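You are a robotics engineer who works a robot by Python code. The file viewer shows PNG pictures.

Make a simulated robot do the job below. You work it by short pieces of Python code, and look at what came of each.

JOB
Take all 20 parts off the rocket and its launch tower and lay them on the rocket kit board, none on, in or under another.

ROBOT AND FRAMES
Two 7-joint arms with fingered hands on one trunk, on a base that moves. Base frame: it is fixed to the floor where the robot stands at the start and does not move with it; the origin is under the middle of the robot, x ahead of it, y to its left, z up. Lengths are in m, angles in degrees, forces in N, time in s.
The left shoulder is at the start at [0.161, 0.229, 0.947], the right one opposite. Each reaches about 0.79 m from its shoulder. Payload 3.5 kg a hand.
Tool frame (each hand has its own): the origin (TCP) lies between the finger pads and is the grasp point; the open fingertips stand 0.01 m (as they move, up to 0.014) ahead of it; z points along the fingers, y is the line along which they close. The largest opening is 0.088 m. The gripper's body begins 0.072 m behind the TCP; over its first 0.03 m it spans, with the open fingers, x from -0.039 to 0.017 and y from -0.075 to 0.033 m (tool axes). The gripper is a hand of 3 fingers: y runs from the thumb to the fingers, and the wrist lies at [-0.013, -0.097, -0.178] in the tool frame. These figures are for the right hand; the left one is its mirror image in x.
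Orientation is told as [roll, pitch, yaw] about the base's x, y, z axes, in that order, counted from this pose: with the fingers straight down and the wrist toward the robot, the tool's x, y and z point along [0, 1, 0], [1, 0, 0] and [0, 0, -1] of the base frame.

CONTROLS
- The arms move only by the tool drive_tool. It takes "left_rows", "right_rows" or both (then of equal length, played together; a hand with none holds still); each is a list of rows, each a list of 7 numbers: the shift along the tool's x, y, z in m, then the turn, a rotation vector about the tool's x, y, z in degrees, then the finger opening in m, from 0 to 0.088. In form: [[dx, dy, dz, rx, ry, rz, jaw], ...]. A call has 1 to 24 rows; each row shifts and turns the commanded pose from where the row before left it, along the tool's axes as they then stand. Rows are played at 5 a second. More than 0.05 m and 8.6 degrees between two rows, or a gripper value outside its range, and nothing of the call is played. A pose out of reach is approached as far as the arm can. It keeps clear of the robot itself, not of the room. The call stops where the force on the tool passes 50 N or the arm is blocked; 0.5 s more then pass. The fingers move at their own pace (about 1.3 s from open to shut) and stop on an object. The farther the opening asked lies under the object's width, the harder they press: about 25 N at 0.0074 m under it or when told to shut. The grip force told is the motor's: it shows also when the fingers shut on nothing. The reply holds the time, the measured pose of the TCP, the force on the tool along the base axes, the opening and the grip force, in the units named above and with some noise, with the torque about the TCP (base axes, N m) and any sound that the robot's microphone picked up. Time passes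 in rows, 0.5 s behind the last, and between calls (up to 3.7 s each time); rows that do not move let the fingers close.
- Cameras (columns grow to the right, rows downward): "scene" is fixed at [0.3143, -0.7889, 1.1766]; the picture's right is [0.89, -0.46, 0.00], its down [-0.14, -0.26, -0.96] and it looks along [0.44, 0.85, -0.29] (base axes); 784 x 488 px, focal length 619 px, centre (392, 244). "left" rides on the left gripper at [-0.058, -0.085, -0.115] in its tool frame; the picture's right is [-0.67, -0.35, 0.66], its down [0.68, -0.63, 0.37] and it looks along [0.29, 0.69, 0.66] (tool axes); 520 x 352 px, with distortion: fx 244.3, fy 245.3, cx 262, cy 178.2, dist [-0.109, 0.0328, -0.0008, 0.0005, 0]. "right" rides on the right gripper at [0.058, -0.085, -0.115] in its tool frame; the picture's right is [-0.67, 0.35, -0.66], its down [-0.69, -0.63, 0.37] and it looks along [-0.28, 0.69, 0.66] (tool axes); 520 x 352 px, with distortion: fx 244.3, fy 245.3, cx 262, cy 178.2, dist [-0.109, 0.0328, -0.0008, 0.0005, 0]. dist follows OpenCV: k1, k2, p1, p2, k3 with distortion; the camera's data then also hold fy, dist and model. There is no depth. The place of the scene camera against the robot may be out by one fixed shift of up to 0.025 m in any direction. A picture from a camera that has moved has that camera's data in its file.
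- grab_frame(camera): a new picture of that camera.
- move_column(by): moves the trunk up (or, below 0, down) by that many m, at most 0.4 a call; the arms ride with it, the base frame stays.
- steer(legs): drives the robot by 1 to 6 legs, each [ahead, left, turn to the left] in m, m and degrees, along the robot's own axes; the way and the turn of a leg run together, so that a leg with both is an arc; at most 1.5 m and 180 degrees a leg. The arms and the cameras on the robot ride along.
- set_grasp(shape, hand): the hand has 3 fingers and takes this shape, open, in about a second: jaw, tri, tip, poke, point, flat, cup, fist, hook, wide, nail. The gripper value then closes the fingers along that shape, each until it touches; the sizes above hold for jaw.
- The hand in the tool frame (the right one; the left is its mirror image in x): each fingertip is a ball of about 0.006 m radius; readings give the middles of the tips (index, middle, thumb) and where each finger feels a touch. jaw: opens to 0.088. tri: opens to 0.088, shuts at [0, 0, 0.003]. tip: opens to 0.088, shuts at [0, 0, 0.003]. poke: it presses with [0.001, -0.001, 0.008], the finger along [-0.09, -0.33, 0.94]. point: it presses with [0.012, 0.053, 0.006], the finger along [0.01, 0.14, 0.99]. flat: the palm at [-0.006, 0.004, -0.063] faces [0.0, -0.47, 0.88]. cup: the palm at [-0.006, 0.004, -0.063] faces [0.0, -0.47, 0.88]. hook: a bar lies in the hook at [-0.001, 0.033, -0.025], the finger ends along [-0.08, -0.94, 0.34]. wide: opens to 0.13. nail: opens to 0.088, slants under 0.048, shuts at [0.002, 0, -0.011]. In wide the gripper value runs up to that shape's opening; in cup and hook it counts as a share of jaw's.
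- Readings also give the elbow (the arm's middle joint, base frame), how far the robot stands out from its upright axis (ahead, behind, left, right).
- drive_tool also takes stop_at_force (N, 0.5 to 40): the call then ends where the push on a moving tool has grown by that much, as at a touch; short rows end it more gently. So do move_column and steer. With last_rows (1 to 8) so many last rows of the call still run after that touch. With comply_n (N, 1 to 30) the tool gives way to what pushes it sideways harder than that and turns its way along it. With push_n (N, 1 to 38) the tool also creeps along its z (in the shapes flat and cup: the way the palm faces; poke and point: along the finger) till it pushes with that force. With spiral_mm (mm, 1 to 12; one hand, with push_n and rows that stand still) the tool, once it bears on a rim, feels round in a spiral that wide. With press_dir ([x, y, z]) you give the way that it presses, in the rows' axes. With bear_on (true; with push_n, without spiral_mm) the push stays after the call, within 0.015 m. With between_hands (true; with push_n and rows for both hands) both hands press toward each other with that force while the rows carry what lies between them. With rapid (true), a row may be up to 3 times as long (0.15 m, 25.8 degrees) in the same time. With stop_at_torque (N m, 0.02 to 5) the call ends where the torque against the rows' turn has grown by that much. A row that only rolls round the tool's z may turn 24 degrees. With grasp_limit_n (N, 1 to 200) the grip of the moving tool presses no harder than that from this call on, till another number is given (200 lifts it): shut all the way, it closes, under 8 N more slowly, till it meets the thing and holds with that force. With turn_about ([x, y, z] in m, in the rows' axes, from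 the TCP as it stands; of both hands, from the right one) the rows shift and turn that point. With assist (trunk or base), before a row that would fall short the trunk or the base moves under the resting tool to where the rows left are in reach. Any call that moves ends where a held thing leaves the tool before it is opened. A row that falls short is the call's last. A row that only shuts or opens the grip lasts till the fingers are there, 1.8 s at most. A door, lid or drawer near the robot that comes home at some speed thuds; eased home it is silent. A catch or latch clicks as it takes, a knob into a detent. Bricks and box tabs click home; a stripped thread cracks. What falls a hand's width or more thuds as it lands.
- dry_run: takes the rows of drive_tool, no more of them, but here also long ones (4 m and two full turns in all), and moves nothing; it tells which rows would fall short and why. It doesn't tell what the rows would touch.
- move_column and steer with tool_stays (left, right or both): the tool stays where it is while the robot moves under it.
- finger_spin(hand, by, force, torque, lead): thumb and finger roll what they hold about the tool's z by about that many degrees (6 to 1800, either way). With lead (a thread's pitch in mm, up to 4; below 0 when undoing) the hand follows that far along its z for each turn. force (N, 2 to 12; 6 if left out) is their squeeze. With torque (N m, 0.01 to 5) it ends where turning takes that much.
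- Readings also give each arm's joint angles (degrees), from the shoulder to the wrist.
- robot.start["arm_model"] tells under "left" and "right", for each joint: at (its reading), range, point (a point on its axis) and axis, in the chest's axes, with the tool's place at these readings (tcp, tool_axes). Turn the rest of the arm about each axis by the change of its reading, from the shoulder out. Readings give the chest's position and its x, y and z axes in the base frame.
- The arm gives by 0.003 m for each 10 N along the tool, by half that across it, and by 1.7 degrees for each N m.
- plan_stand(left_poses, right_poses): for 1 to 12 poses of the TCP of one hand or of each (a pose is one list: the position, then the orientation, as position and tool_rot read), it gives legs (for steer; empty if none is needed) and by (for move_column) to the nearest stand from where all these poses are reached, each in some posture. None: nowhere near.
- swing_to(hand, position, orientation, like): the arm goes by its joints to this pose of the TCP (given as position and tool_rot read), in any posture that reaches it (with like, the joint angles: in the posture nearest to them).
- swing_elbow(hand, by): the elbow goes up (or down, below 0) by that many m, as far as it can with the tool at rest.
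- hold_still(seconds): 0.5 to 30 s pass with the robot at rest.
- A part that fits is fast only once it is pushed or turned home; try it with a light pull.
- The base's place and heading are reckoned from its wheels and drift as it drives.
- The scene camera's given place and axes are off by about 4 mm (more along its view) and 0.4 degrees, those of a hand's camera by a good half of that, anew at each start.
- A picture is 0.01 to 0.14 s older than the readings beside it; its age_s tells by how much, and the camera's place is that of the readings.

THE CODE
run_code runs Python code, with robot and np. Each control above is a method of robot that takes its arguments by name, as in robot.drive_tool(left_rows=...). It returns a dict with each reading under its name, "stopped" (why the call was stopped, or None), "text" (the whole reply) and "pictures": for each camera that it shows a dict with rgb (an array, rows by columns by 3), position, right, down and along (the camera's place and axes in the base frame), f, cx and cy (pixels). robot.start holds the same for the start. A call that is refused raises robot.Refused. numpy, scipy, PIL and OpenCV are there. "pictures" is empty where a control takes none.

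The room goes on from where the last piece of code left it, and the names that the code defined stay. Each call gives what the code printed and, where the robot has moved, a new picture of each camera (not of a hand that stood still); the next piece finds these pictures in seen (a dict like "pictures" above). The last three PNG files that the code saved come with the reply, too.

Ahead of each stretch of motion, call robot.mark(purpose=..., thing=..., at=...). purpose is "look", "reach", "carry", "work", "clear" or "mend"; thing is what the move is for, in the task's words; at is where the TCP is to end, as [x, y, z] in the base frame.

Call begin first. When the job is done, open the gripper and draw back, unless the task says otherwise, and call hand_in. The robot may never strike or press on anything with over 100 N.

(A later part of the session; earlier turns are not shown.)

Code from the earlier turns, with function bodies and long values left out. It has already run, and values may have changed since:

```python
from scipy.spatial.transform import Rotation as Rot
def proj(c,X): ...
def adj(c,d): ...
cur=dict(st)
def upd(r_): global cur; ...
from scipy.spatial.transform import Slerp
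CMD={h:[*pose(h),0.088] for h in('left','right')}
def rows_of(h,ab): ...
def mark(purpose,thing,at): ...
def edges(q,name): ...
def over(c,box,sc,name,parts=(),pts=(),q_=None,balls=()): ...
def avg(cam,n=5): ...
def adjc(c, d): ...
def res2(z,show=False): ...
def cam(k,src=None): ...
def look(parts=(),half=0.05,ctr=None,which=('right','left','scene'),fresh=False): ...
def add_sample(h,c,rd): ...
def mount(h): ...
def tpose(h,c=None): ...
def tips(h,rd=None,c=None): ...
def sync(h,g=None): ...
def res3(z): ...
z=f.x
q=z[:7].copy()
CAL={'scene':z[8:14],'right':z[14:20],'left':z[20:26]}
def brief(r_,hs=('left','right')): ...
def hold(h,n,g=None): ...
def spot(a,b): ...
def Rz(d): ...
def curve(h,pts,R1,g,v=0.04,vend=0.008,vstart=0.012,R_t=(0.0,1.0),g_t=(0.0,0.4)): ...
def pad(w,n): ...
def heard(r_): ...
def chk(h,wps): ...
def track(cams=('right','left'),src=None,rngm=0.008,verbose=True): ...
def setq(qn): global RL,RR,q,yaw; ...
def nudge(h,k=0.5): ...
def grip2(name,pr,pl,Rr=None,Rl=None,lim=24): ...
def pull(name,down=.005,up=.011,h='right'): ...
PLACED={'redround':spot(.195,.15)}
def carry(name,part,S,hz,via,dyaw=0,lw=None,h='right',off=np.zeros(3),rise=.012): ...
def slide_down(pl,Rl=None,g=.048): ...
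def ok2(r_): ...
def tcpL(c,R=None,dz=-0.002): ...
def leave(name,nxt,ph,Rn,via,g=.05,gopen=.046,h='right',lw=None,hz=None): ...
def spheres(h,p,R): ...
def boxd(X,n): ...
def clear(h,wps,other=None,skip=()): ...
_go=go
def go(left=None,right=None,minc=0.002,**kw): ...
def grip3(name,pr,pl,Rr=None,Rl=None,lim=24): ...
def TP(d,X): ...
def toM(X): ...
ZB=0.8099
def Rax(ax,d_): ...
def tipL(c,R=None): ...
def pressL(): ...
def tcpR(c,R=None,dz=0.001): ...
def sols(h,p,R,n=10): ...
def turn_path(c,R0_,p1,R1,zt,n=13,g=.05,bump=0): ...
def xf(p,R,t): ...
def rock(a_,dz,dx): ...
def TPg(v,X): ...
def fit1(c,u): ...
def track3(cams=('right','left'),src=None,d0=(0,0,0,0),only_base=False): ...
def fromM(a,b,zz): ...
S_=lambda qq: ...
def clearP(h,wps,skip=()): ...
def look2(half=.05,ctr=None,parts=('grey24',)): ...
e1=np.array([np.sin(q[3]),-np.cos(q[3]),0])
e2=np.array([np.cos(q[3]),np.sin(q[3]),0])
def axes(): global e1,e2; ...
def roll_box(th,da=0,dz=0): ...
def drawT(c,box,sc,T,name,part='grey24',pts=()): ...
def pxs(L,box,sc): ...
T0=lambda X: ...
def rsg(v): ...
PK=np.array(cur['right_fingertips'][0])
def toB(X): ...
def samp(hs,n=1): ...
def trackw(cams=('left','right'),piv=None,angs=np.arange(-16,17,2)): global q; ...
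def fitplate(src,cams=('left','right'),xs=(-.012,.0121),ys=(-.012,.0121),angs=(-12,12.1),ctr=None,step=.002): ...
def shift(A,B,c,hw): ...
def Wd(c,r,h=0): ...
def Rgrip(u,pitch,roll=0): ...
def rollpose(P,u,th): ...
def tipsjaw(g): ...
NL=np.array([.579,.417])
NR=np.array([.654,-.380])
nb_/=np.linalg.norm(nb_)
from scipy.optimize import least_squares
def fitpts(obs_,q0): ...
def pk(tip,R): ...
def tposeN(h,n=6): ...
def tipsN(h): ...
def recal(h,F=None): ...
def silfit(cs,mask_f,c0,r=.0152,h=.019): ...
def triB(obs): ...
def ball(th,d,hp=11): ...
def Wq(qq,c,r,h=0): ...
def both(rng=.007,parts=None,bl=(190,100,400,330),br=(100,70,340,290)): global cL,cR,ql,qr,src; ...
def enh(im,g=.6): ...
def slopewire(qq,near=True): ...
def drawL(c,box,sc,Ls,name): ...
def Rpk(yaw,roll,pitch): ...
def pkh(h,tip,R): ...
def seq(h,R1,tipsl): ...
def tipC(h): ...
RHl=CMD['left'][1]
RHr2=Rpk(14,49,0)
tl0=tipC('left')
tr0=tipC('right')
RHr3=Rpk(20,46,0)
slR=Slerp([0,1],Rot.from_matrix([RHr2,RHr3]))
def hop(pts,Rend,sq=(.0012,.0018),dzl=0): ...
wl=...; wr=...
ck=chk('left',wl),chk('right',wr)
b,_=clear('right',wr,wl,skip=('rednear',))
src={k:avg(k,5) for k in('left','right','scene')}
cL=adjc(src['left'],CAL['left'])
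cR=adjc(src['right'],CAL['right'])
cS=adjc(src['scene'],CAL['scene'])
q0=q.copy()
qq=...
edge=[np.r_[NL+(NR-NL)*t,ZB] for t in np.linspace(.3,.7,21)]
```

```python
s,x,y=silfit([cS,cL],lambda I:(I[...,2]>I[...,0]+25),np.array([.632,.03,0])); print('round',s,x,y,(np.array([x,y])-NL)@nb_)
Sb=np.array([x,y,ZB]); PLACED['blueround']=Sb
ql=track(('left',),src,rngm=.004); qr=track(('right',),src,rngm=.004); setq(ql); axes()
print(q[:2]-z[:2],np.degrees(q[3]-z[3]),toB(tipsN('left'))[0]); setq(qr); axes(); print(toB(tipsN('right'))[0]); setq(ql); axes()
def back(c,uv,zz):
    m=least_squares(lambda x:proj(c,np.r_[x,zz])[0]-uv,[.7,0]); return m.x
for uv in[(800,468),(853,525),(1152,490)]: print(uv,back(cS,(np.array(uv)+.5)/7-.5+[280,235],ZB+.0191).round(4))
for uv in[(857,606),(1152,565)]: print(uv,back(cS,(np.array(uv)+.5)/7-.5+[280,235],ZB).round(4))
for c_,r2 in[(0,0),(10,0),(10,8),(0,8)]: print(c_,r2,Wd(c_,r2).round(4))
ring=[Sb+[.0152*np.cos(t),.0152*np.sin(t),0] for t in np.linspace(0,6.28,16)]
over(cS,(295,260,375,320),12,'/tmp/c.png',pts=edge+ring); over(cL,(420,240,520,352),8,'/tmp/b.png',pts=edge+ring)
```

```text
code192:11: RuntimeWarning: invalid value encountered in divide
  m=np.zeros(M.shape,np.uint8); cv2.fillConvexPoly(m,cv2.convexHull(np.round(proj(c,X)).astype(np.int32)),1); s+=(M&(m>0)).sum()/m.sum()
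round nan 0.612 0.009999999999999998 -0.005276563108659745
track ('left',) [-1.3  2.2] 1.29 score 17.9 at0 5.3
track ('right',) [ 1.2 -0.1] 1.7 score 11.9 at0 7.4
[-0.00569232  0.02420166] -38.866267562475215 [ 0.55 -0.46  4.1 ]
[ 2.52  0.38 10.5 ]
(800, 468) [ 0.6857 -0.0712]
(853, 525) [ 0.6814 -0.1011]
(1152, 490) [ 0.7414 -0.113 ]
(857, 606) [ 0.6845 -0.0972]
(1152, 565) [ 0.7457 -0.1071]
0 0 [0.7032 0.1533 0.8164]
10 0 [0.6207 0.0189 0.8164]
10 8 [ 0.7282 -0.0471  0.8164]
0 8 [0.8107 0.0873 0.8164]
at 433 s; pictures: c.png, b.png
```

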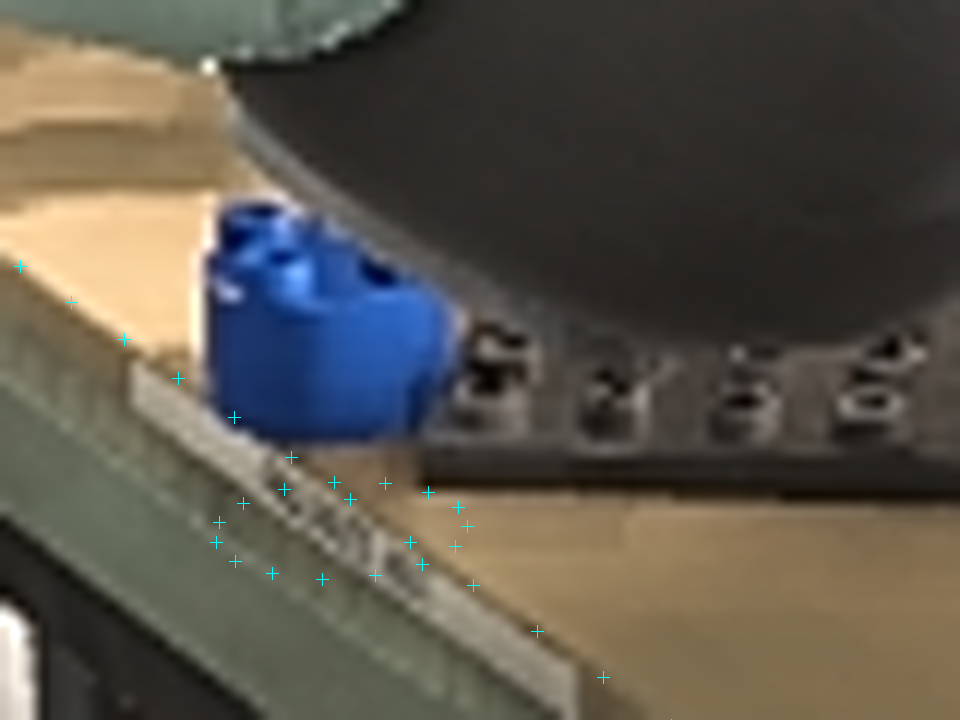

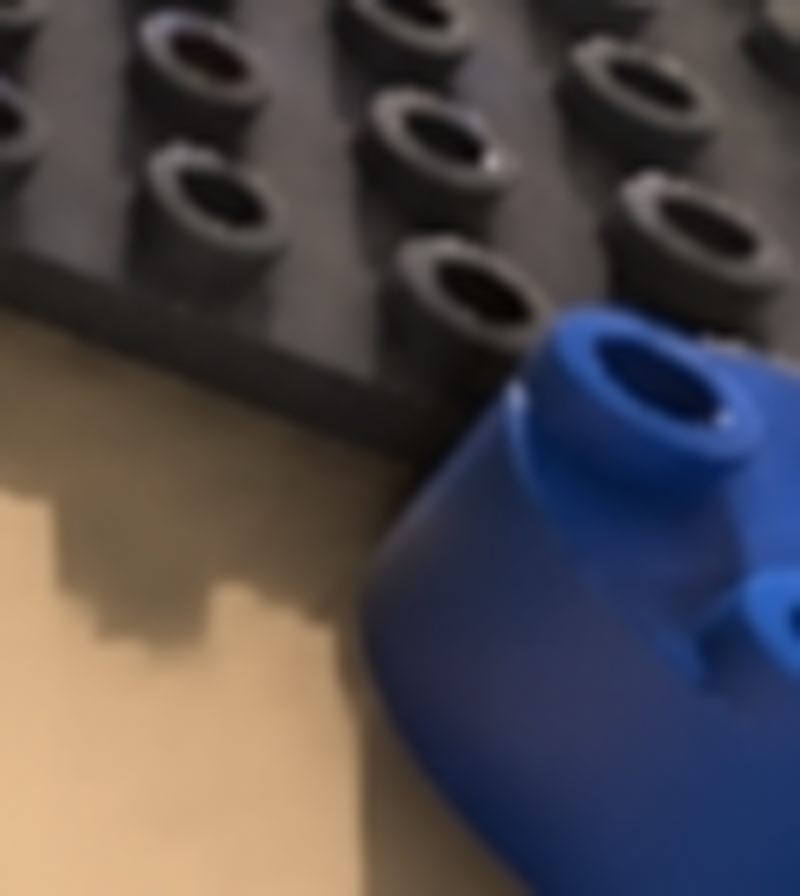

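```python
print(back(cS,(np.array([328,404])+.5)/12-.5+[295,260],ZB).round(4),back(cS,(np.array([328,280])+.5)/12-.5+[295,260],ZB+.0191).round(4))
print('stud',back(cL,(np.array([655,375])+.5)/8-.5+[420,240],ZB+.0237).round(4))
# outline points of the base circle in the left picture
Pb=np.array([back(cL,(np.array(uv)+.5)/8-.5+[420,240],ZB) for uv in[(362,610),(385,700),(440,800),(520,890)]]); print(Pb.round(4))
m=least_squares(lambda c:np.linalg.norm(Pb-c,axis=1)-.0152,[.622,.04]); print(m.x,(m.x-NL)@nb_)
Sb=np.r_[m.x,ZB]; PLACED['blueround']=Sb; print(toB(Sb))
ring=[Sb+[.0152*np.cos(t),.0152*np.sin(t),0] for t in np.linspace(0,6.28,16)]
over(cS,(295,260,375,320),12,'/tmp/c.png',pts=edge+ring)
```

```text
[0.6256 0.049 ] [0.6239 0.0428]
stud [0.6338 0.0581]
[[0.6345 0.0627]
 [0.6291 0.0655]
 [0.6236 0.0665]
 [0.6191 0.0657]]
[0.62422769 0.05132644] 0.010769170930560264
[[ 8.13 -0.88 -6.5 ]]
at 433 s; pictures: c.png
```

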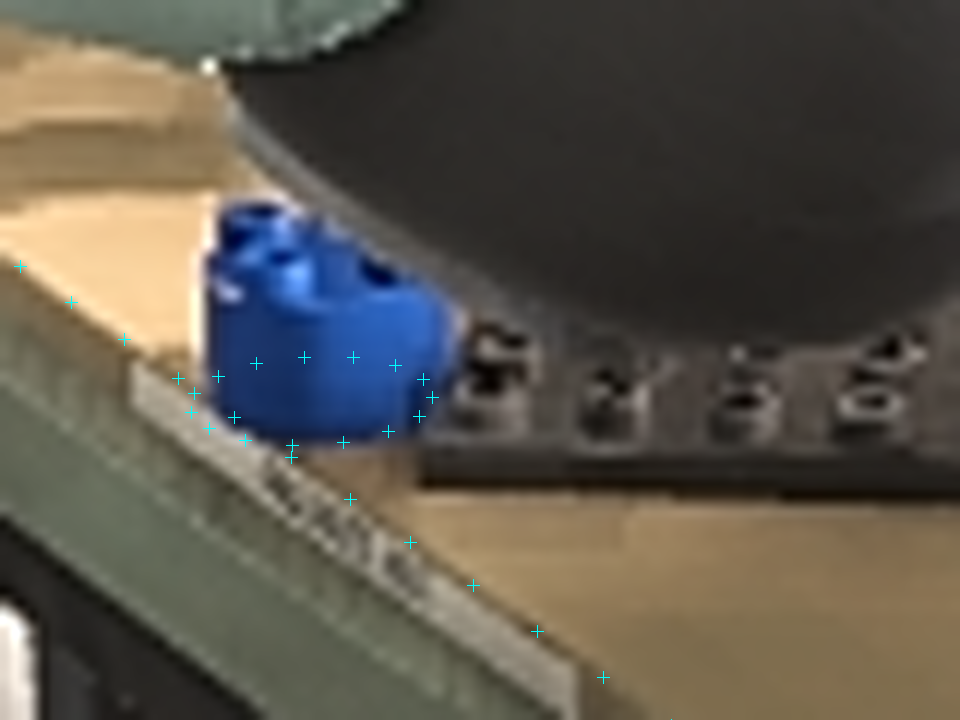

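```python
Ra=CMD['right'][1]; RHr=Rpk(18,43,0); setq(qr); axes()
wr=curve('right',[pkh('right',Wd(2.6,.4,20),Ra),pkh('right',Wd(5,1.5,24),RHr),pkh('right',Wd(6.9,4.3,18),RHr),pkh('right',Wd(7,5,11),RHr),pkh('right',Wd(7,5,5.5),RHr)],RHr,0,v=.025,vend=.004)
print([toB(x[0]+x[1]@PK).tolist()[0] for x in wr])
setq(ql); axes(); CMD['left'][0]=tposeN('left')[0]; RHl=CMD['left'][1]
wl=[(pkh('left',Wd(*p),RHl),RHl,0,.0499) for p in[(.3,-.55,5),(-.3,-.6,5),(-.7,-.2,4),(-.7,.3,2.5),(-.6,.6,1.5),(-.5,.6,1.5)]]; wl=pad(wl,len(wr))
ck=chk('left',wl[:6]),chk('right',wr); print(ck,clear('right',wr[1:],wl),clearP('right',wr),clear('left',wl,wr)); assert '!' not in ck[0]+ck[1]
mark('mend','base plate, back to its place',wr[-1][0])
r_=_go(left=wl,right=wr)
both(rng=.005,bl=(200,110,520,352),br=(60,90,360,330))
```

```text
[[2.59, 0.4, 19.8], [3.88, 0.94, 23.3], [5.18, 1.61, 23.9], [6.14, 2.7, 22.5], [6.75, 3.89, 19.5], [6.97, 4.67, 15.8], [7.0, 5.0, 10.3], [7.0, 5.0, 5.5]]
([31, 32, 34, 35, 36, 36], [18, 19, 20, 24, 30, 34, 36, 35]) ((np.float64(0.023), 'base', 7, 6), (np.float64(0.109), 'hand', [0, 0], 0)) (np.float64(0.017), 'grey24', 2, 7) ((np.float64(0.02), 'board', 2, 4), (np.float64(0.089), 'hand', [0, 0], 0))
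t 435.7 stopped: None []
  l [0.7154 0.1579 0.8183] [-51.1 -10.7  20.9] F [-0.7, -0.6, 0.1] M [0.01, -0.01, 0.0] gap 0.0003 grip 0.1 err [ 1.3 -0.6  0.3]
  r [0.7176 0.0137 0.8258] [42.8 -0.  18.3] F [0.6, 0.3, -0.1] M [-0.04, 0.0, -0.02] gap 0.0001 grip 0.0 err [1.2 1.4 3.2]
track ('right',) [ 1.2 -3.7] -0.48 score 30.0 at0 1.4
R tips [[6.69, 4.89, 8.4], [8.35, 6.5, 33.6], [7.83, 5.85, 38.3]]
track ('left',) [ 1.2 -0.7] -0.22 score 23.3 at0 12.8
L tips [[-0.53, 0.65, 2.3], [-1.69, -1.59, 21.1], [-1.15, -1.1, 26.4]] drift [-4.5 23.5] -39.1
at 436 s; pictures: scene, right, left, b.png, a.png
```

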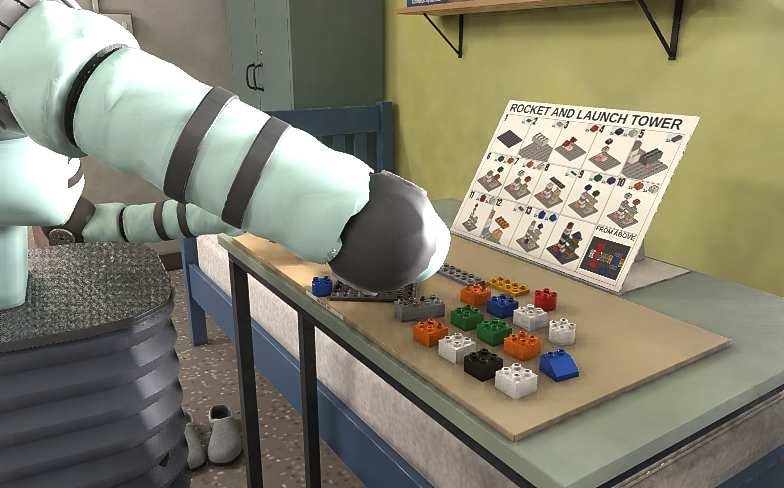

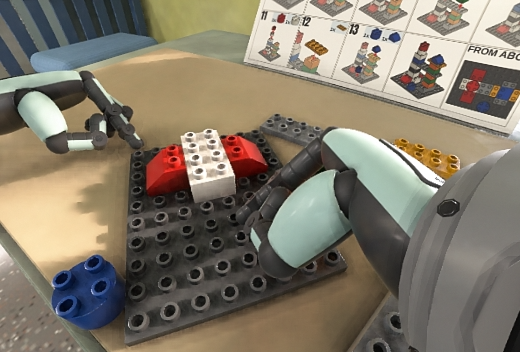

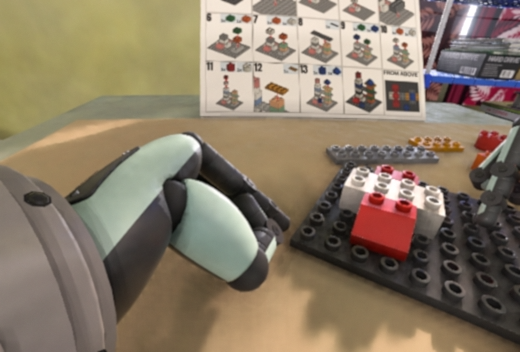

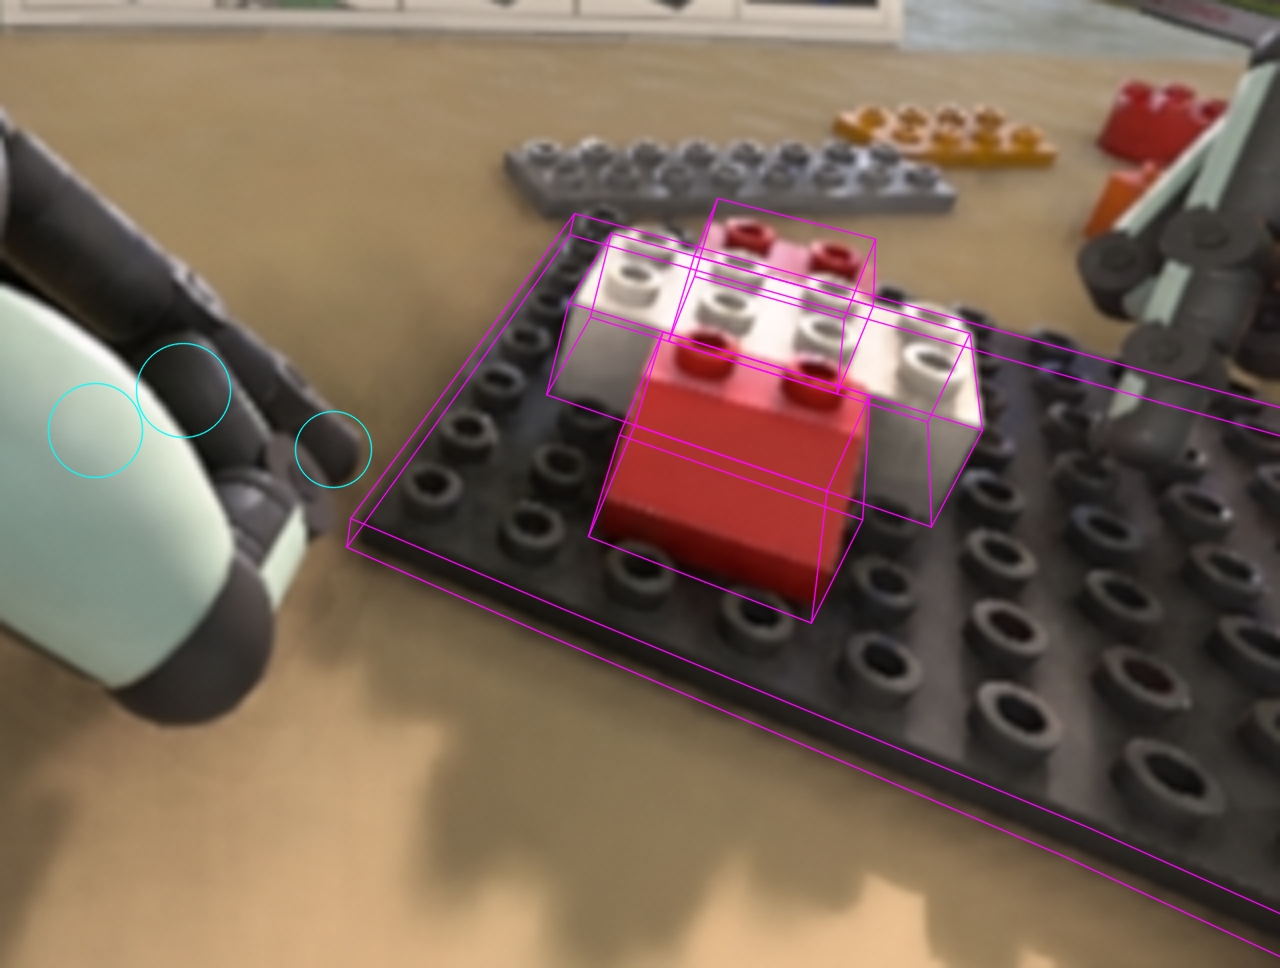

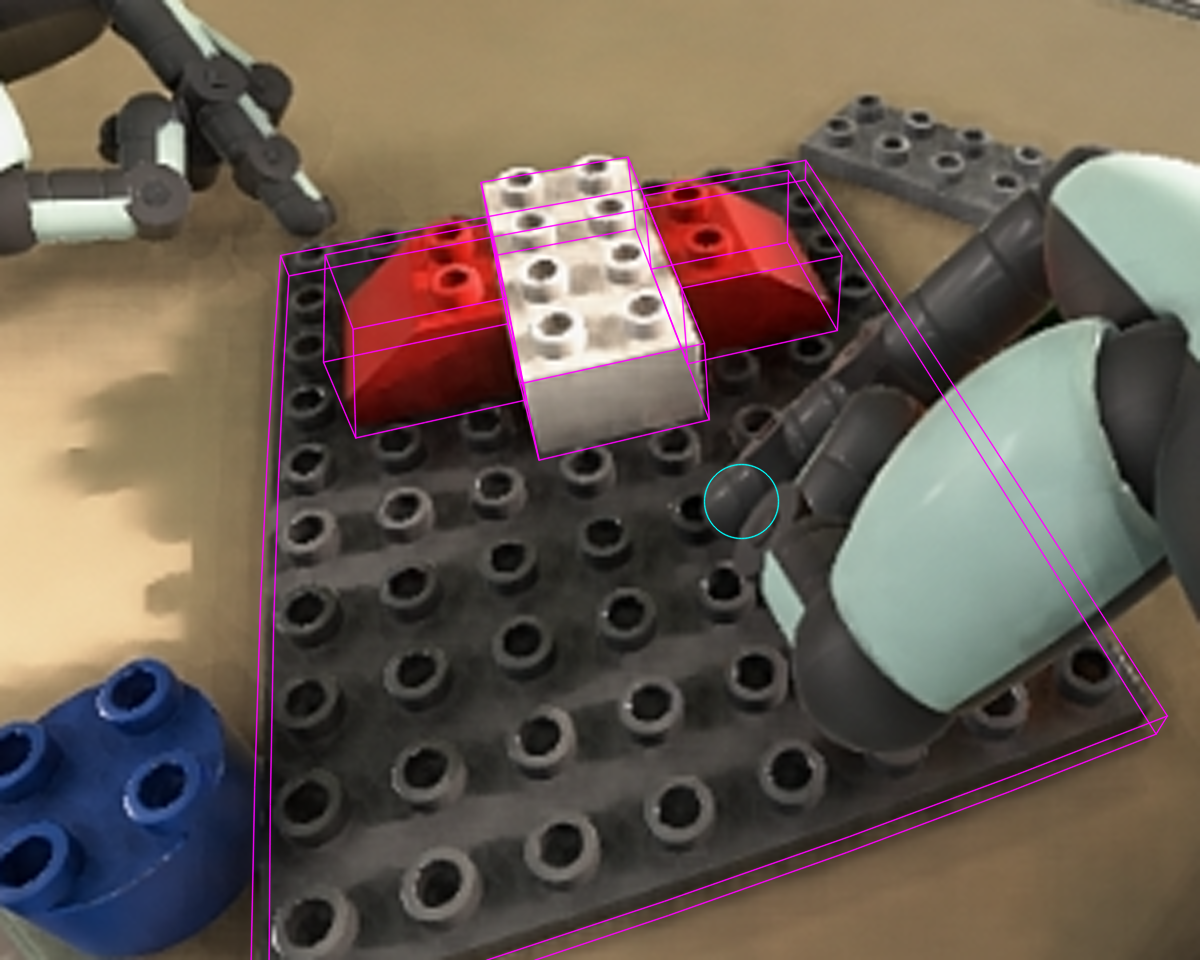

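```python
qt=z[:7].copy(); qt[0]+=.014; qt[1]+=.008; qt[3]+=np.radians(2)
dth=np.degrees(qt[3]-q[3]); c0=q[:3].copy(); dv=qt[:3]-c0
A=Rz(dth)[:2,:2]-np.eye(2); Pv=c0[:2]-np.linalg.solve(A,dv[:2]); Pv=np.r_[Pv,c0[2]]; print(toB(Pv))
def rig(X,t): return Pv+Rz(dth*t)@(X-Pv)
tl0=tipC('left'); tr0=tipC('right')+(Wq(qr,7,5,5.3)-tipsN('right')[0]); tlc=tl0+e1*.0045-[0,0,.0005]
wl=[];wr=[]
for t,a,b in[(0,0,.5),(0,0,1),(.04,.3,1),(.14,1,1),(.28,1,1),(.44,1,1),(.6,1,1),(.76,1,1),(.9,1,1),(.98,1,1),(1,1,1)]:
    d=rig(tr0,t+.01)-rig(tr0,t); d/=np.linalg.norm(d); tr_=rig(tr0,t)+d*.003*(t>0)-Rz(dth*t)@e1*.001*(t>0)
    if b<1: tr_=tr_+[0,0,.003]
    wr.append((pkh('right',tr_,RHr),RHr,0,.0499)); wl.append((pkh('left',rig(tl0+(tlc-tl0)*a,t),RHl),RHl,0,.0499))
ck=chk('left',wl),chk('right',wr); print(ck,clearP('right',wr),clearP('left',wl)); assert '!' not in ck[0]+ck[1]
print([rig(Wd(10,0),t).round(3).tolist() for t in(0,.5,1)],[rig(Wd(10,8),t).round(3).tolist() for t in(0,.5,1)],[rig(Wd(0,0),t).round(3).tolist() for t in(0,.5,1)])
mark('mend','base plate, back to its place',wl[-1][0])
r_=_go(left=wl,right=wr)
setq(qt); axes(); src={k:avg(k,3) for k in('left','right')}
qq=fitplate(src,xs=(-.008,.0081),ys=(-.008,.0081),angs=(-13.5,4.6)); ql=qq.copy(); qr=qq.copy()
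both(rng=.004,bl=(200,110,520,352),br=(40,90,360,340))
```

```text
[[3.09 5.05 0.  ]]
([36, 36, 35, 34, 32, 31, 30, 29, 28, 28, 28], [36, 36, 38, 41, 45, 50, 50, 35, 27, 24, 24]) (np.float64(0.014), 'grey24', 2, 8) (np.float64(0.079), 'blueround', 2, 10)
[[0.622, 0.019, 0.816], [0.647, -0.022, 0.816], [0.686, -0.051, 0.816]] [[0.729, -0.048, 0.816], [0.771, -0.047, 0.816], [0.81, -0.031, 0.816]] [[0.705, 0.153, 0.816], [0.678, 0.133, 0.816], [0.66, 0.105, 0.816]]
t 438.6 stopped: None []
  l [0.6685 0.1124 0.8191] [-51.1 -10.8  20.9] F [-0.1, 0.0, 0.6] M [0.03, 0.02, -0.01] gap 0.0003 grip 0.0 err [2.4 0.1 1.5]
  r [0.767  0.0047 0.8217] [42.8 -0.  18.2] F [0.3, -3.4, 7.3] M [0.11, -0.1, -0.08] gap 0.0001 grip 0.0 err [2.3 2.7 2.1]
[(np.float32(8.1), -8, -8, np.float64(0.0)), (np.float32(7.9), 8, -6, np.float64(0.0)), (np.float32(7.9), 0, 6, np.float64(0.0)), (np.float32(7.9), 2, 2, np.float64(0.0)), (np.float32(7.8), -6, 2, np.float64(0.0))]
track ('right',) [ 0.3 -0.3] 0.19 score 6.8 at0 6.5
R tips [[6.68, 6.2, 4.6], [8.99, 6.31, 29.2], [8.18, 6.19, 34.2]]
track ('left',) [-1.9  2.1] 0.18 score 4.8 at0 3.0
L tips [[-0.44, 1.4, 3.0], [-2.78, 0.48, 21.9], [-2.06, 0.5, 27.1]] drift [4.1 2.1] 2.2
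at 439 s; pictures: scene, right, left, b.png, a.png
```

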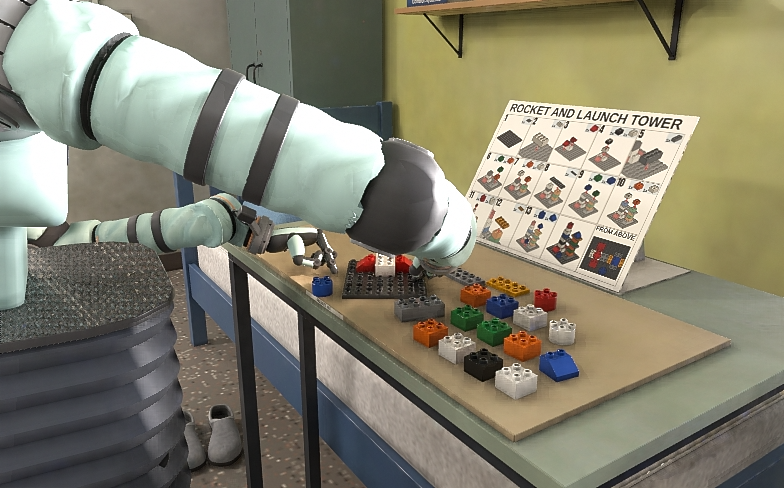

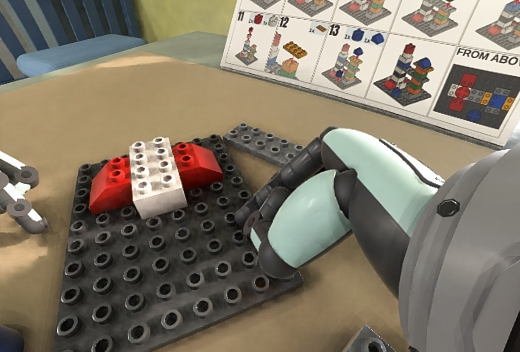

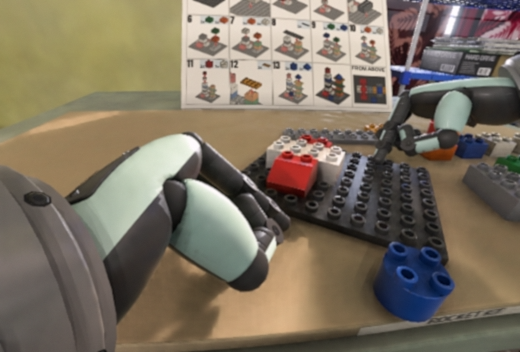

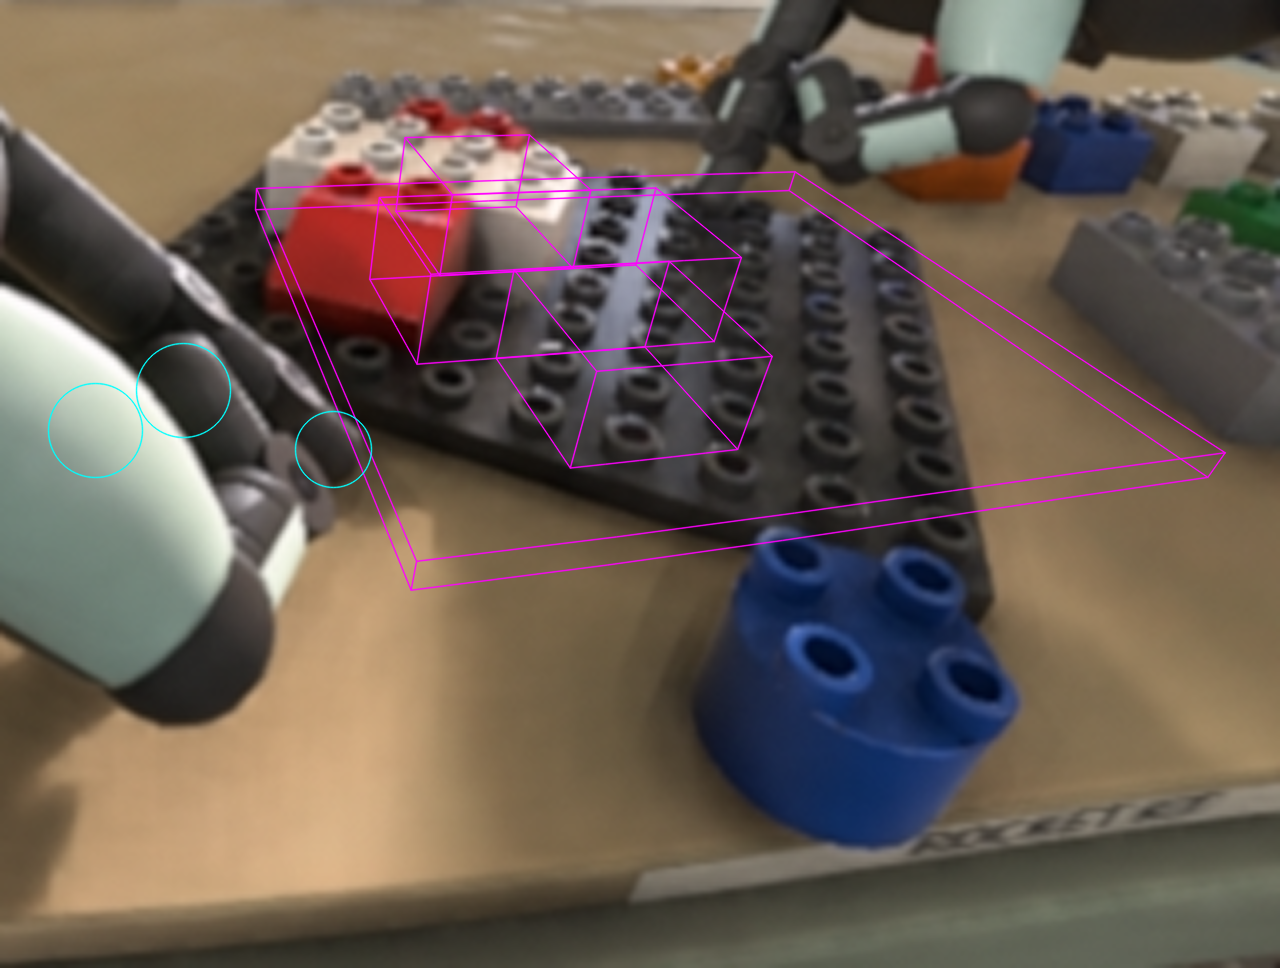

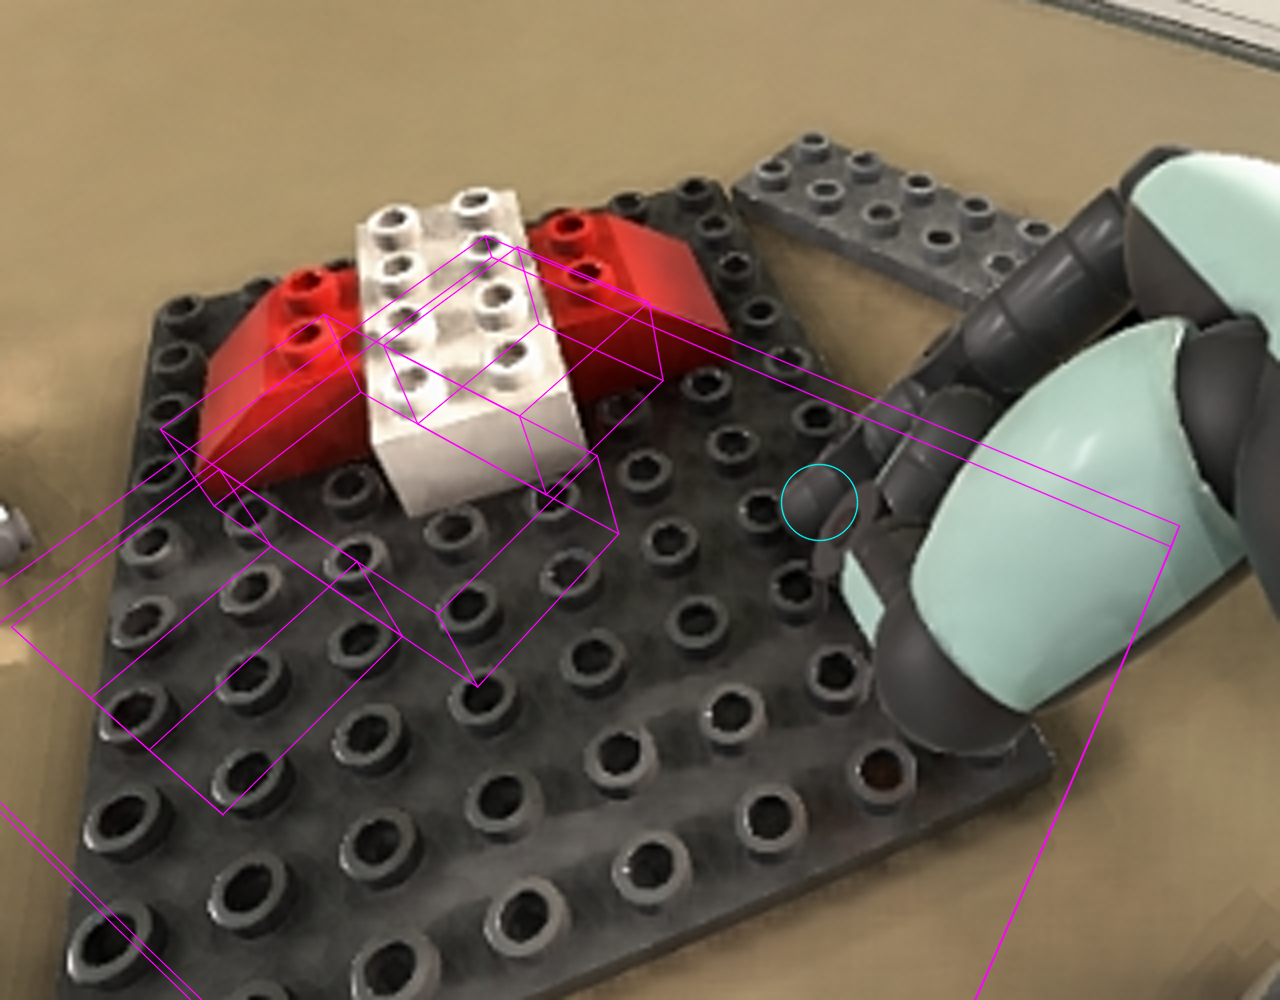

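```python
q0=z[:7].copy(); q0[0]+=.01; q0[1]+=.02; q0[3]-=.65
oR=np.array([40,90])*4; oL=np.array([200,110])*4
qq=fitpts([(cR,.5,.5,4.6,np.array((182,308))+oR,4),(cR,.5,7.5,4.6,np.array((695,188))+oR,4),(cR,7.5,.5,4.6,np.array((125,818))+oR,4),(cL,9.5,.5,4.6,np.array((940,530))+oL,4),(cL,9.5,7.5,4.6,np.array((888,237))+oL,4),(cL,3.5,.5,4.6,np.array((365,350))+oL,4)],q0)
ql=qq.copy(); qr=qq.copy()
both(rng=.004,bl=(200,110,520,352),br=(40,90,360,340))
for c_,r2 in[(0,0),(10,0),(10,8),(0,8)]: print(c_,r2,Wd(c_,r2).round(4))
print(cur['right_joint angles'])
```

```text
res [-1.1 -2.   0.7 -2.  -3.  -0.8  1.5 -3.5  0.7 -0.9  1.8 -1.2]
track ('right',) [-0.8 -1.2] -0.01 score 30.5 at0 23.1
R tips [[6.58, 6.99, 4.6], [8.37, 8.47, 29.2], [7.79, 7.89, 34.2]]
track ('left',) [-2.2  1.8] -0.02 score 20.7 at0 1.8
L tips [[3.82, -1.14, 3.0], [2.49, -3.29, 21.9], [3.06, -2.83, 27.1]] drift [12.9 26.1] -34.7
0 0 [0.7146 0.1541 0.8164]
10 0 [0.642  0.014  0.8164]
10 8 [ 0.7541 -0.044   0.8164]
0 8 [0.8266 0.0961 0.8164]
[65.6, 39.3, -77.1, 78.7, -98.5, 19.6, -145.5]
at 439 s; pictures: b.png, a.png
```

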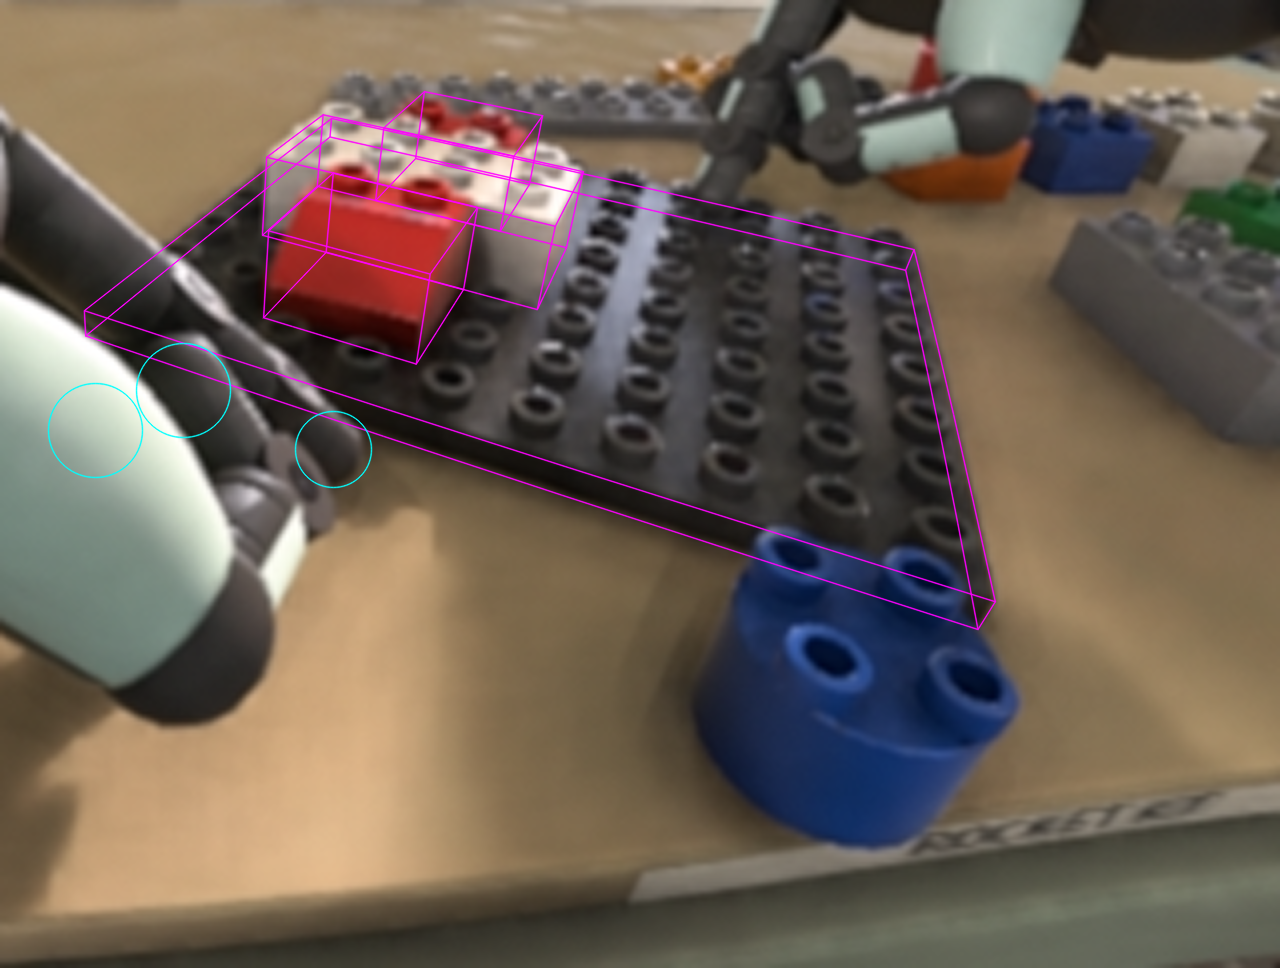

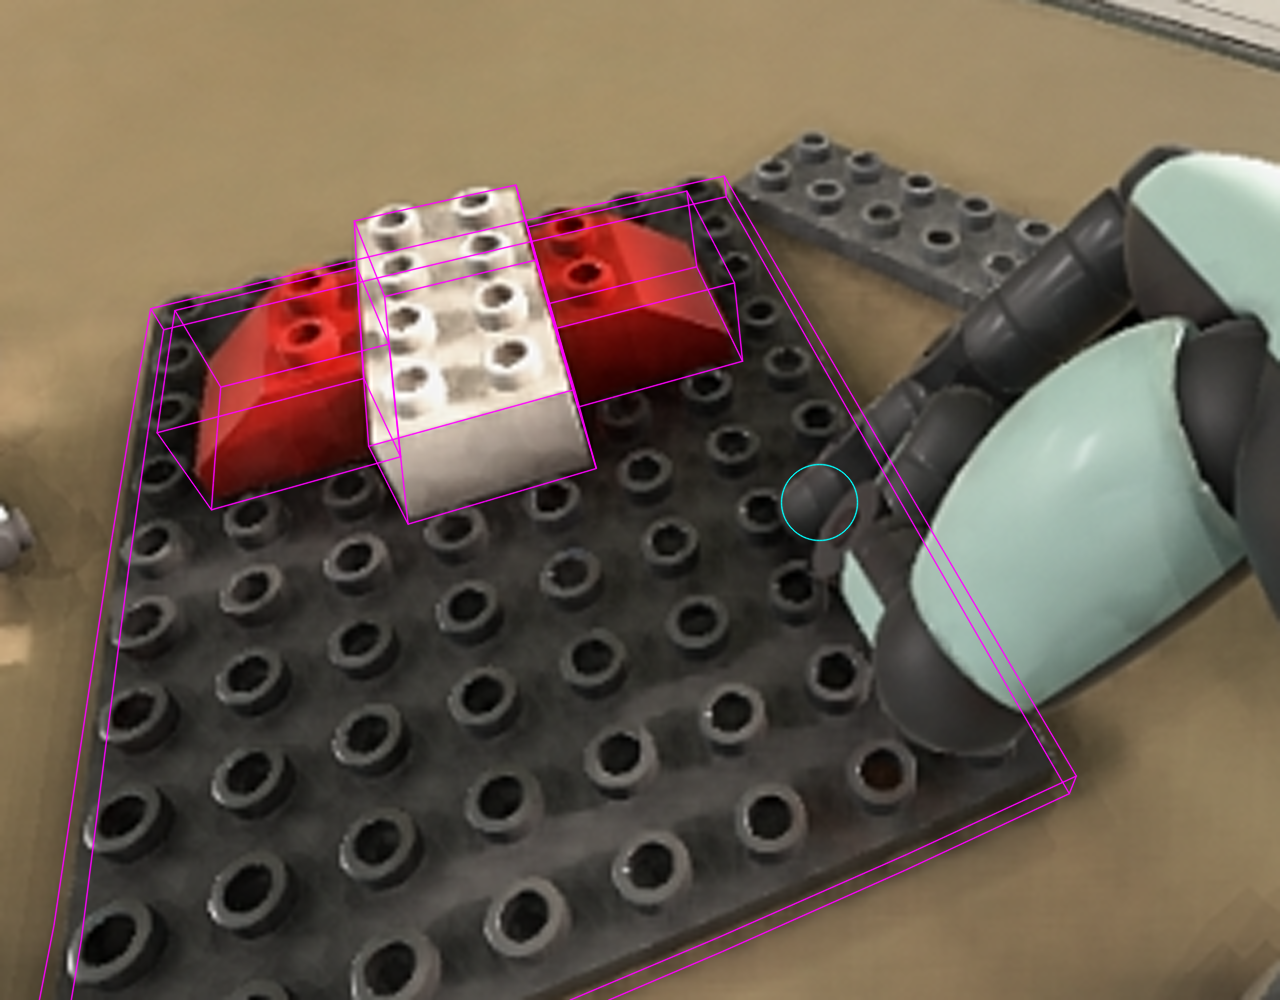

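```python
PLACED['grey24']=np.array([.716,-.092,ZB])
setq(ql); axes(); CMD['left'][0]=tposeN('left')[0]
wl=curve('left',[pkh('left',Wd(*p),RHl) for p in[(1,-1.2,4),(-.6,-.7,4),(-.8,.3,3),(-.5,1.1,1)]],RHl,0,v=.022,vend=.005)
setq(qr); axes(); off=tipsN('right')[0]-tipC('right'); off[2]=0
wr=[(pkh('right',Wd(*p)-off,RHr),RHr,0,.0499) for p in[(6.6,7,9),(6.4,6.8,12),(5.8,6.3,12),(5.1,5.9,11.5),(4.65,5.75,11),(4.5,5.75,11)]]
n=max(len(wl),len(wr)); wl=pad(wl,n); wr=pad(wr,n)
ck=chk('left',wl),chk('right',wr); print(ck,clear('right',wr,wl),clearP('right',wr),clear('left',wl,wr),clearP('left',wl)); assert '!' not in ck[0]+ck[1]
mark('mend','base plate, back to its place',wl[-1][0])
r_=_go(left=wl,right=wr)
both(rng=.005,bl=(200,110,520,352),br=(60,90,360,330))
```

```text
([28, 29, 31, 34, 37, 38, 39], [27, 31, 43, 47, 48, 47, 47]) ((np.float64(0.029), 'redfar', 7, 6), (np.float64(0.163), 'hand', [0, 0], 6)) (np.float64(0.023), 'grey24', 2, 0) ((np.float64(0.02), 'board', 2, 6), (np.float64(0.163), 'hand', [0, 0], 6)) (np.float64(0.091), 'blueround', 2, 0)
t 440.9 stopped: None []
  l [0.7311 0.1569 0.8174] [-51.1 -10.8  20.9] F [-0.2, -0.3, 0.2] M [0.03, -0.01, -0.02] gap 0.0003 grip 0.0 err [-1.2  0.5 -0.2]
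  r [0.7638 0.041  0.8309] [42.8  0.1 18.3] F [0.0, -0.4, 0.1] M [-0.02, -0.01, 0.0] gap 0.0001 grip 0.1 err [1.4 0.8 2.8]
track ('right',) [-0.1  0.8] -0.14 score 34.4 at0 29.5
R tips [[4.68, 5.8, 13.8], [6.42, 7.32, 38.9], [5.86, 6.69, 43.4]]
track ('left',) [0.3 0.2] 0.26 score 24.6 at0 23.3
L tips [[-0.5, 1.1, 1.3], [-1.84, -1.05, 20.1], [-1.27, -0.6, 25.4]] drift [13.3 26.4] -34.4
at 441 s; pictures: scene, right, left, b.png, a.png
```

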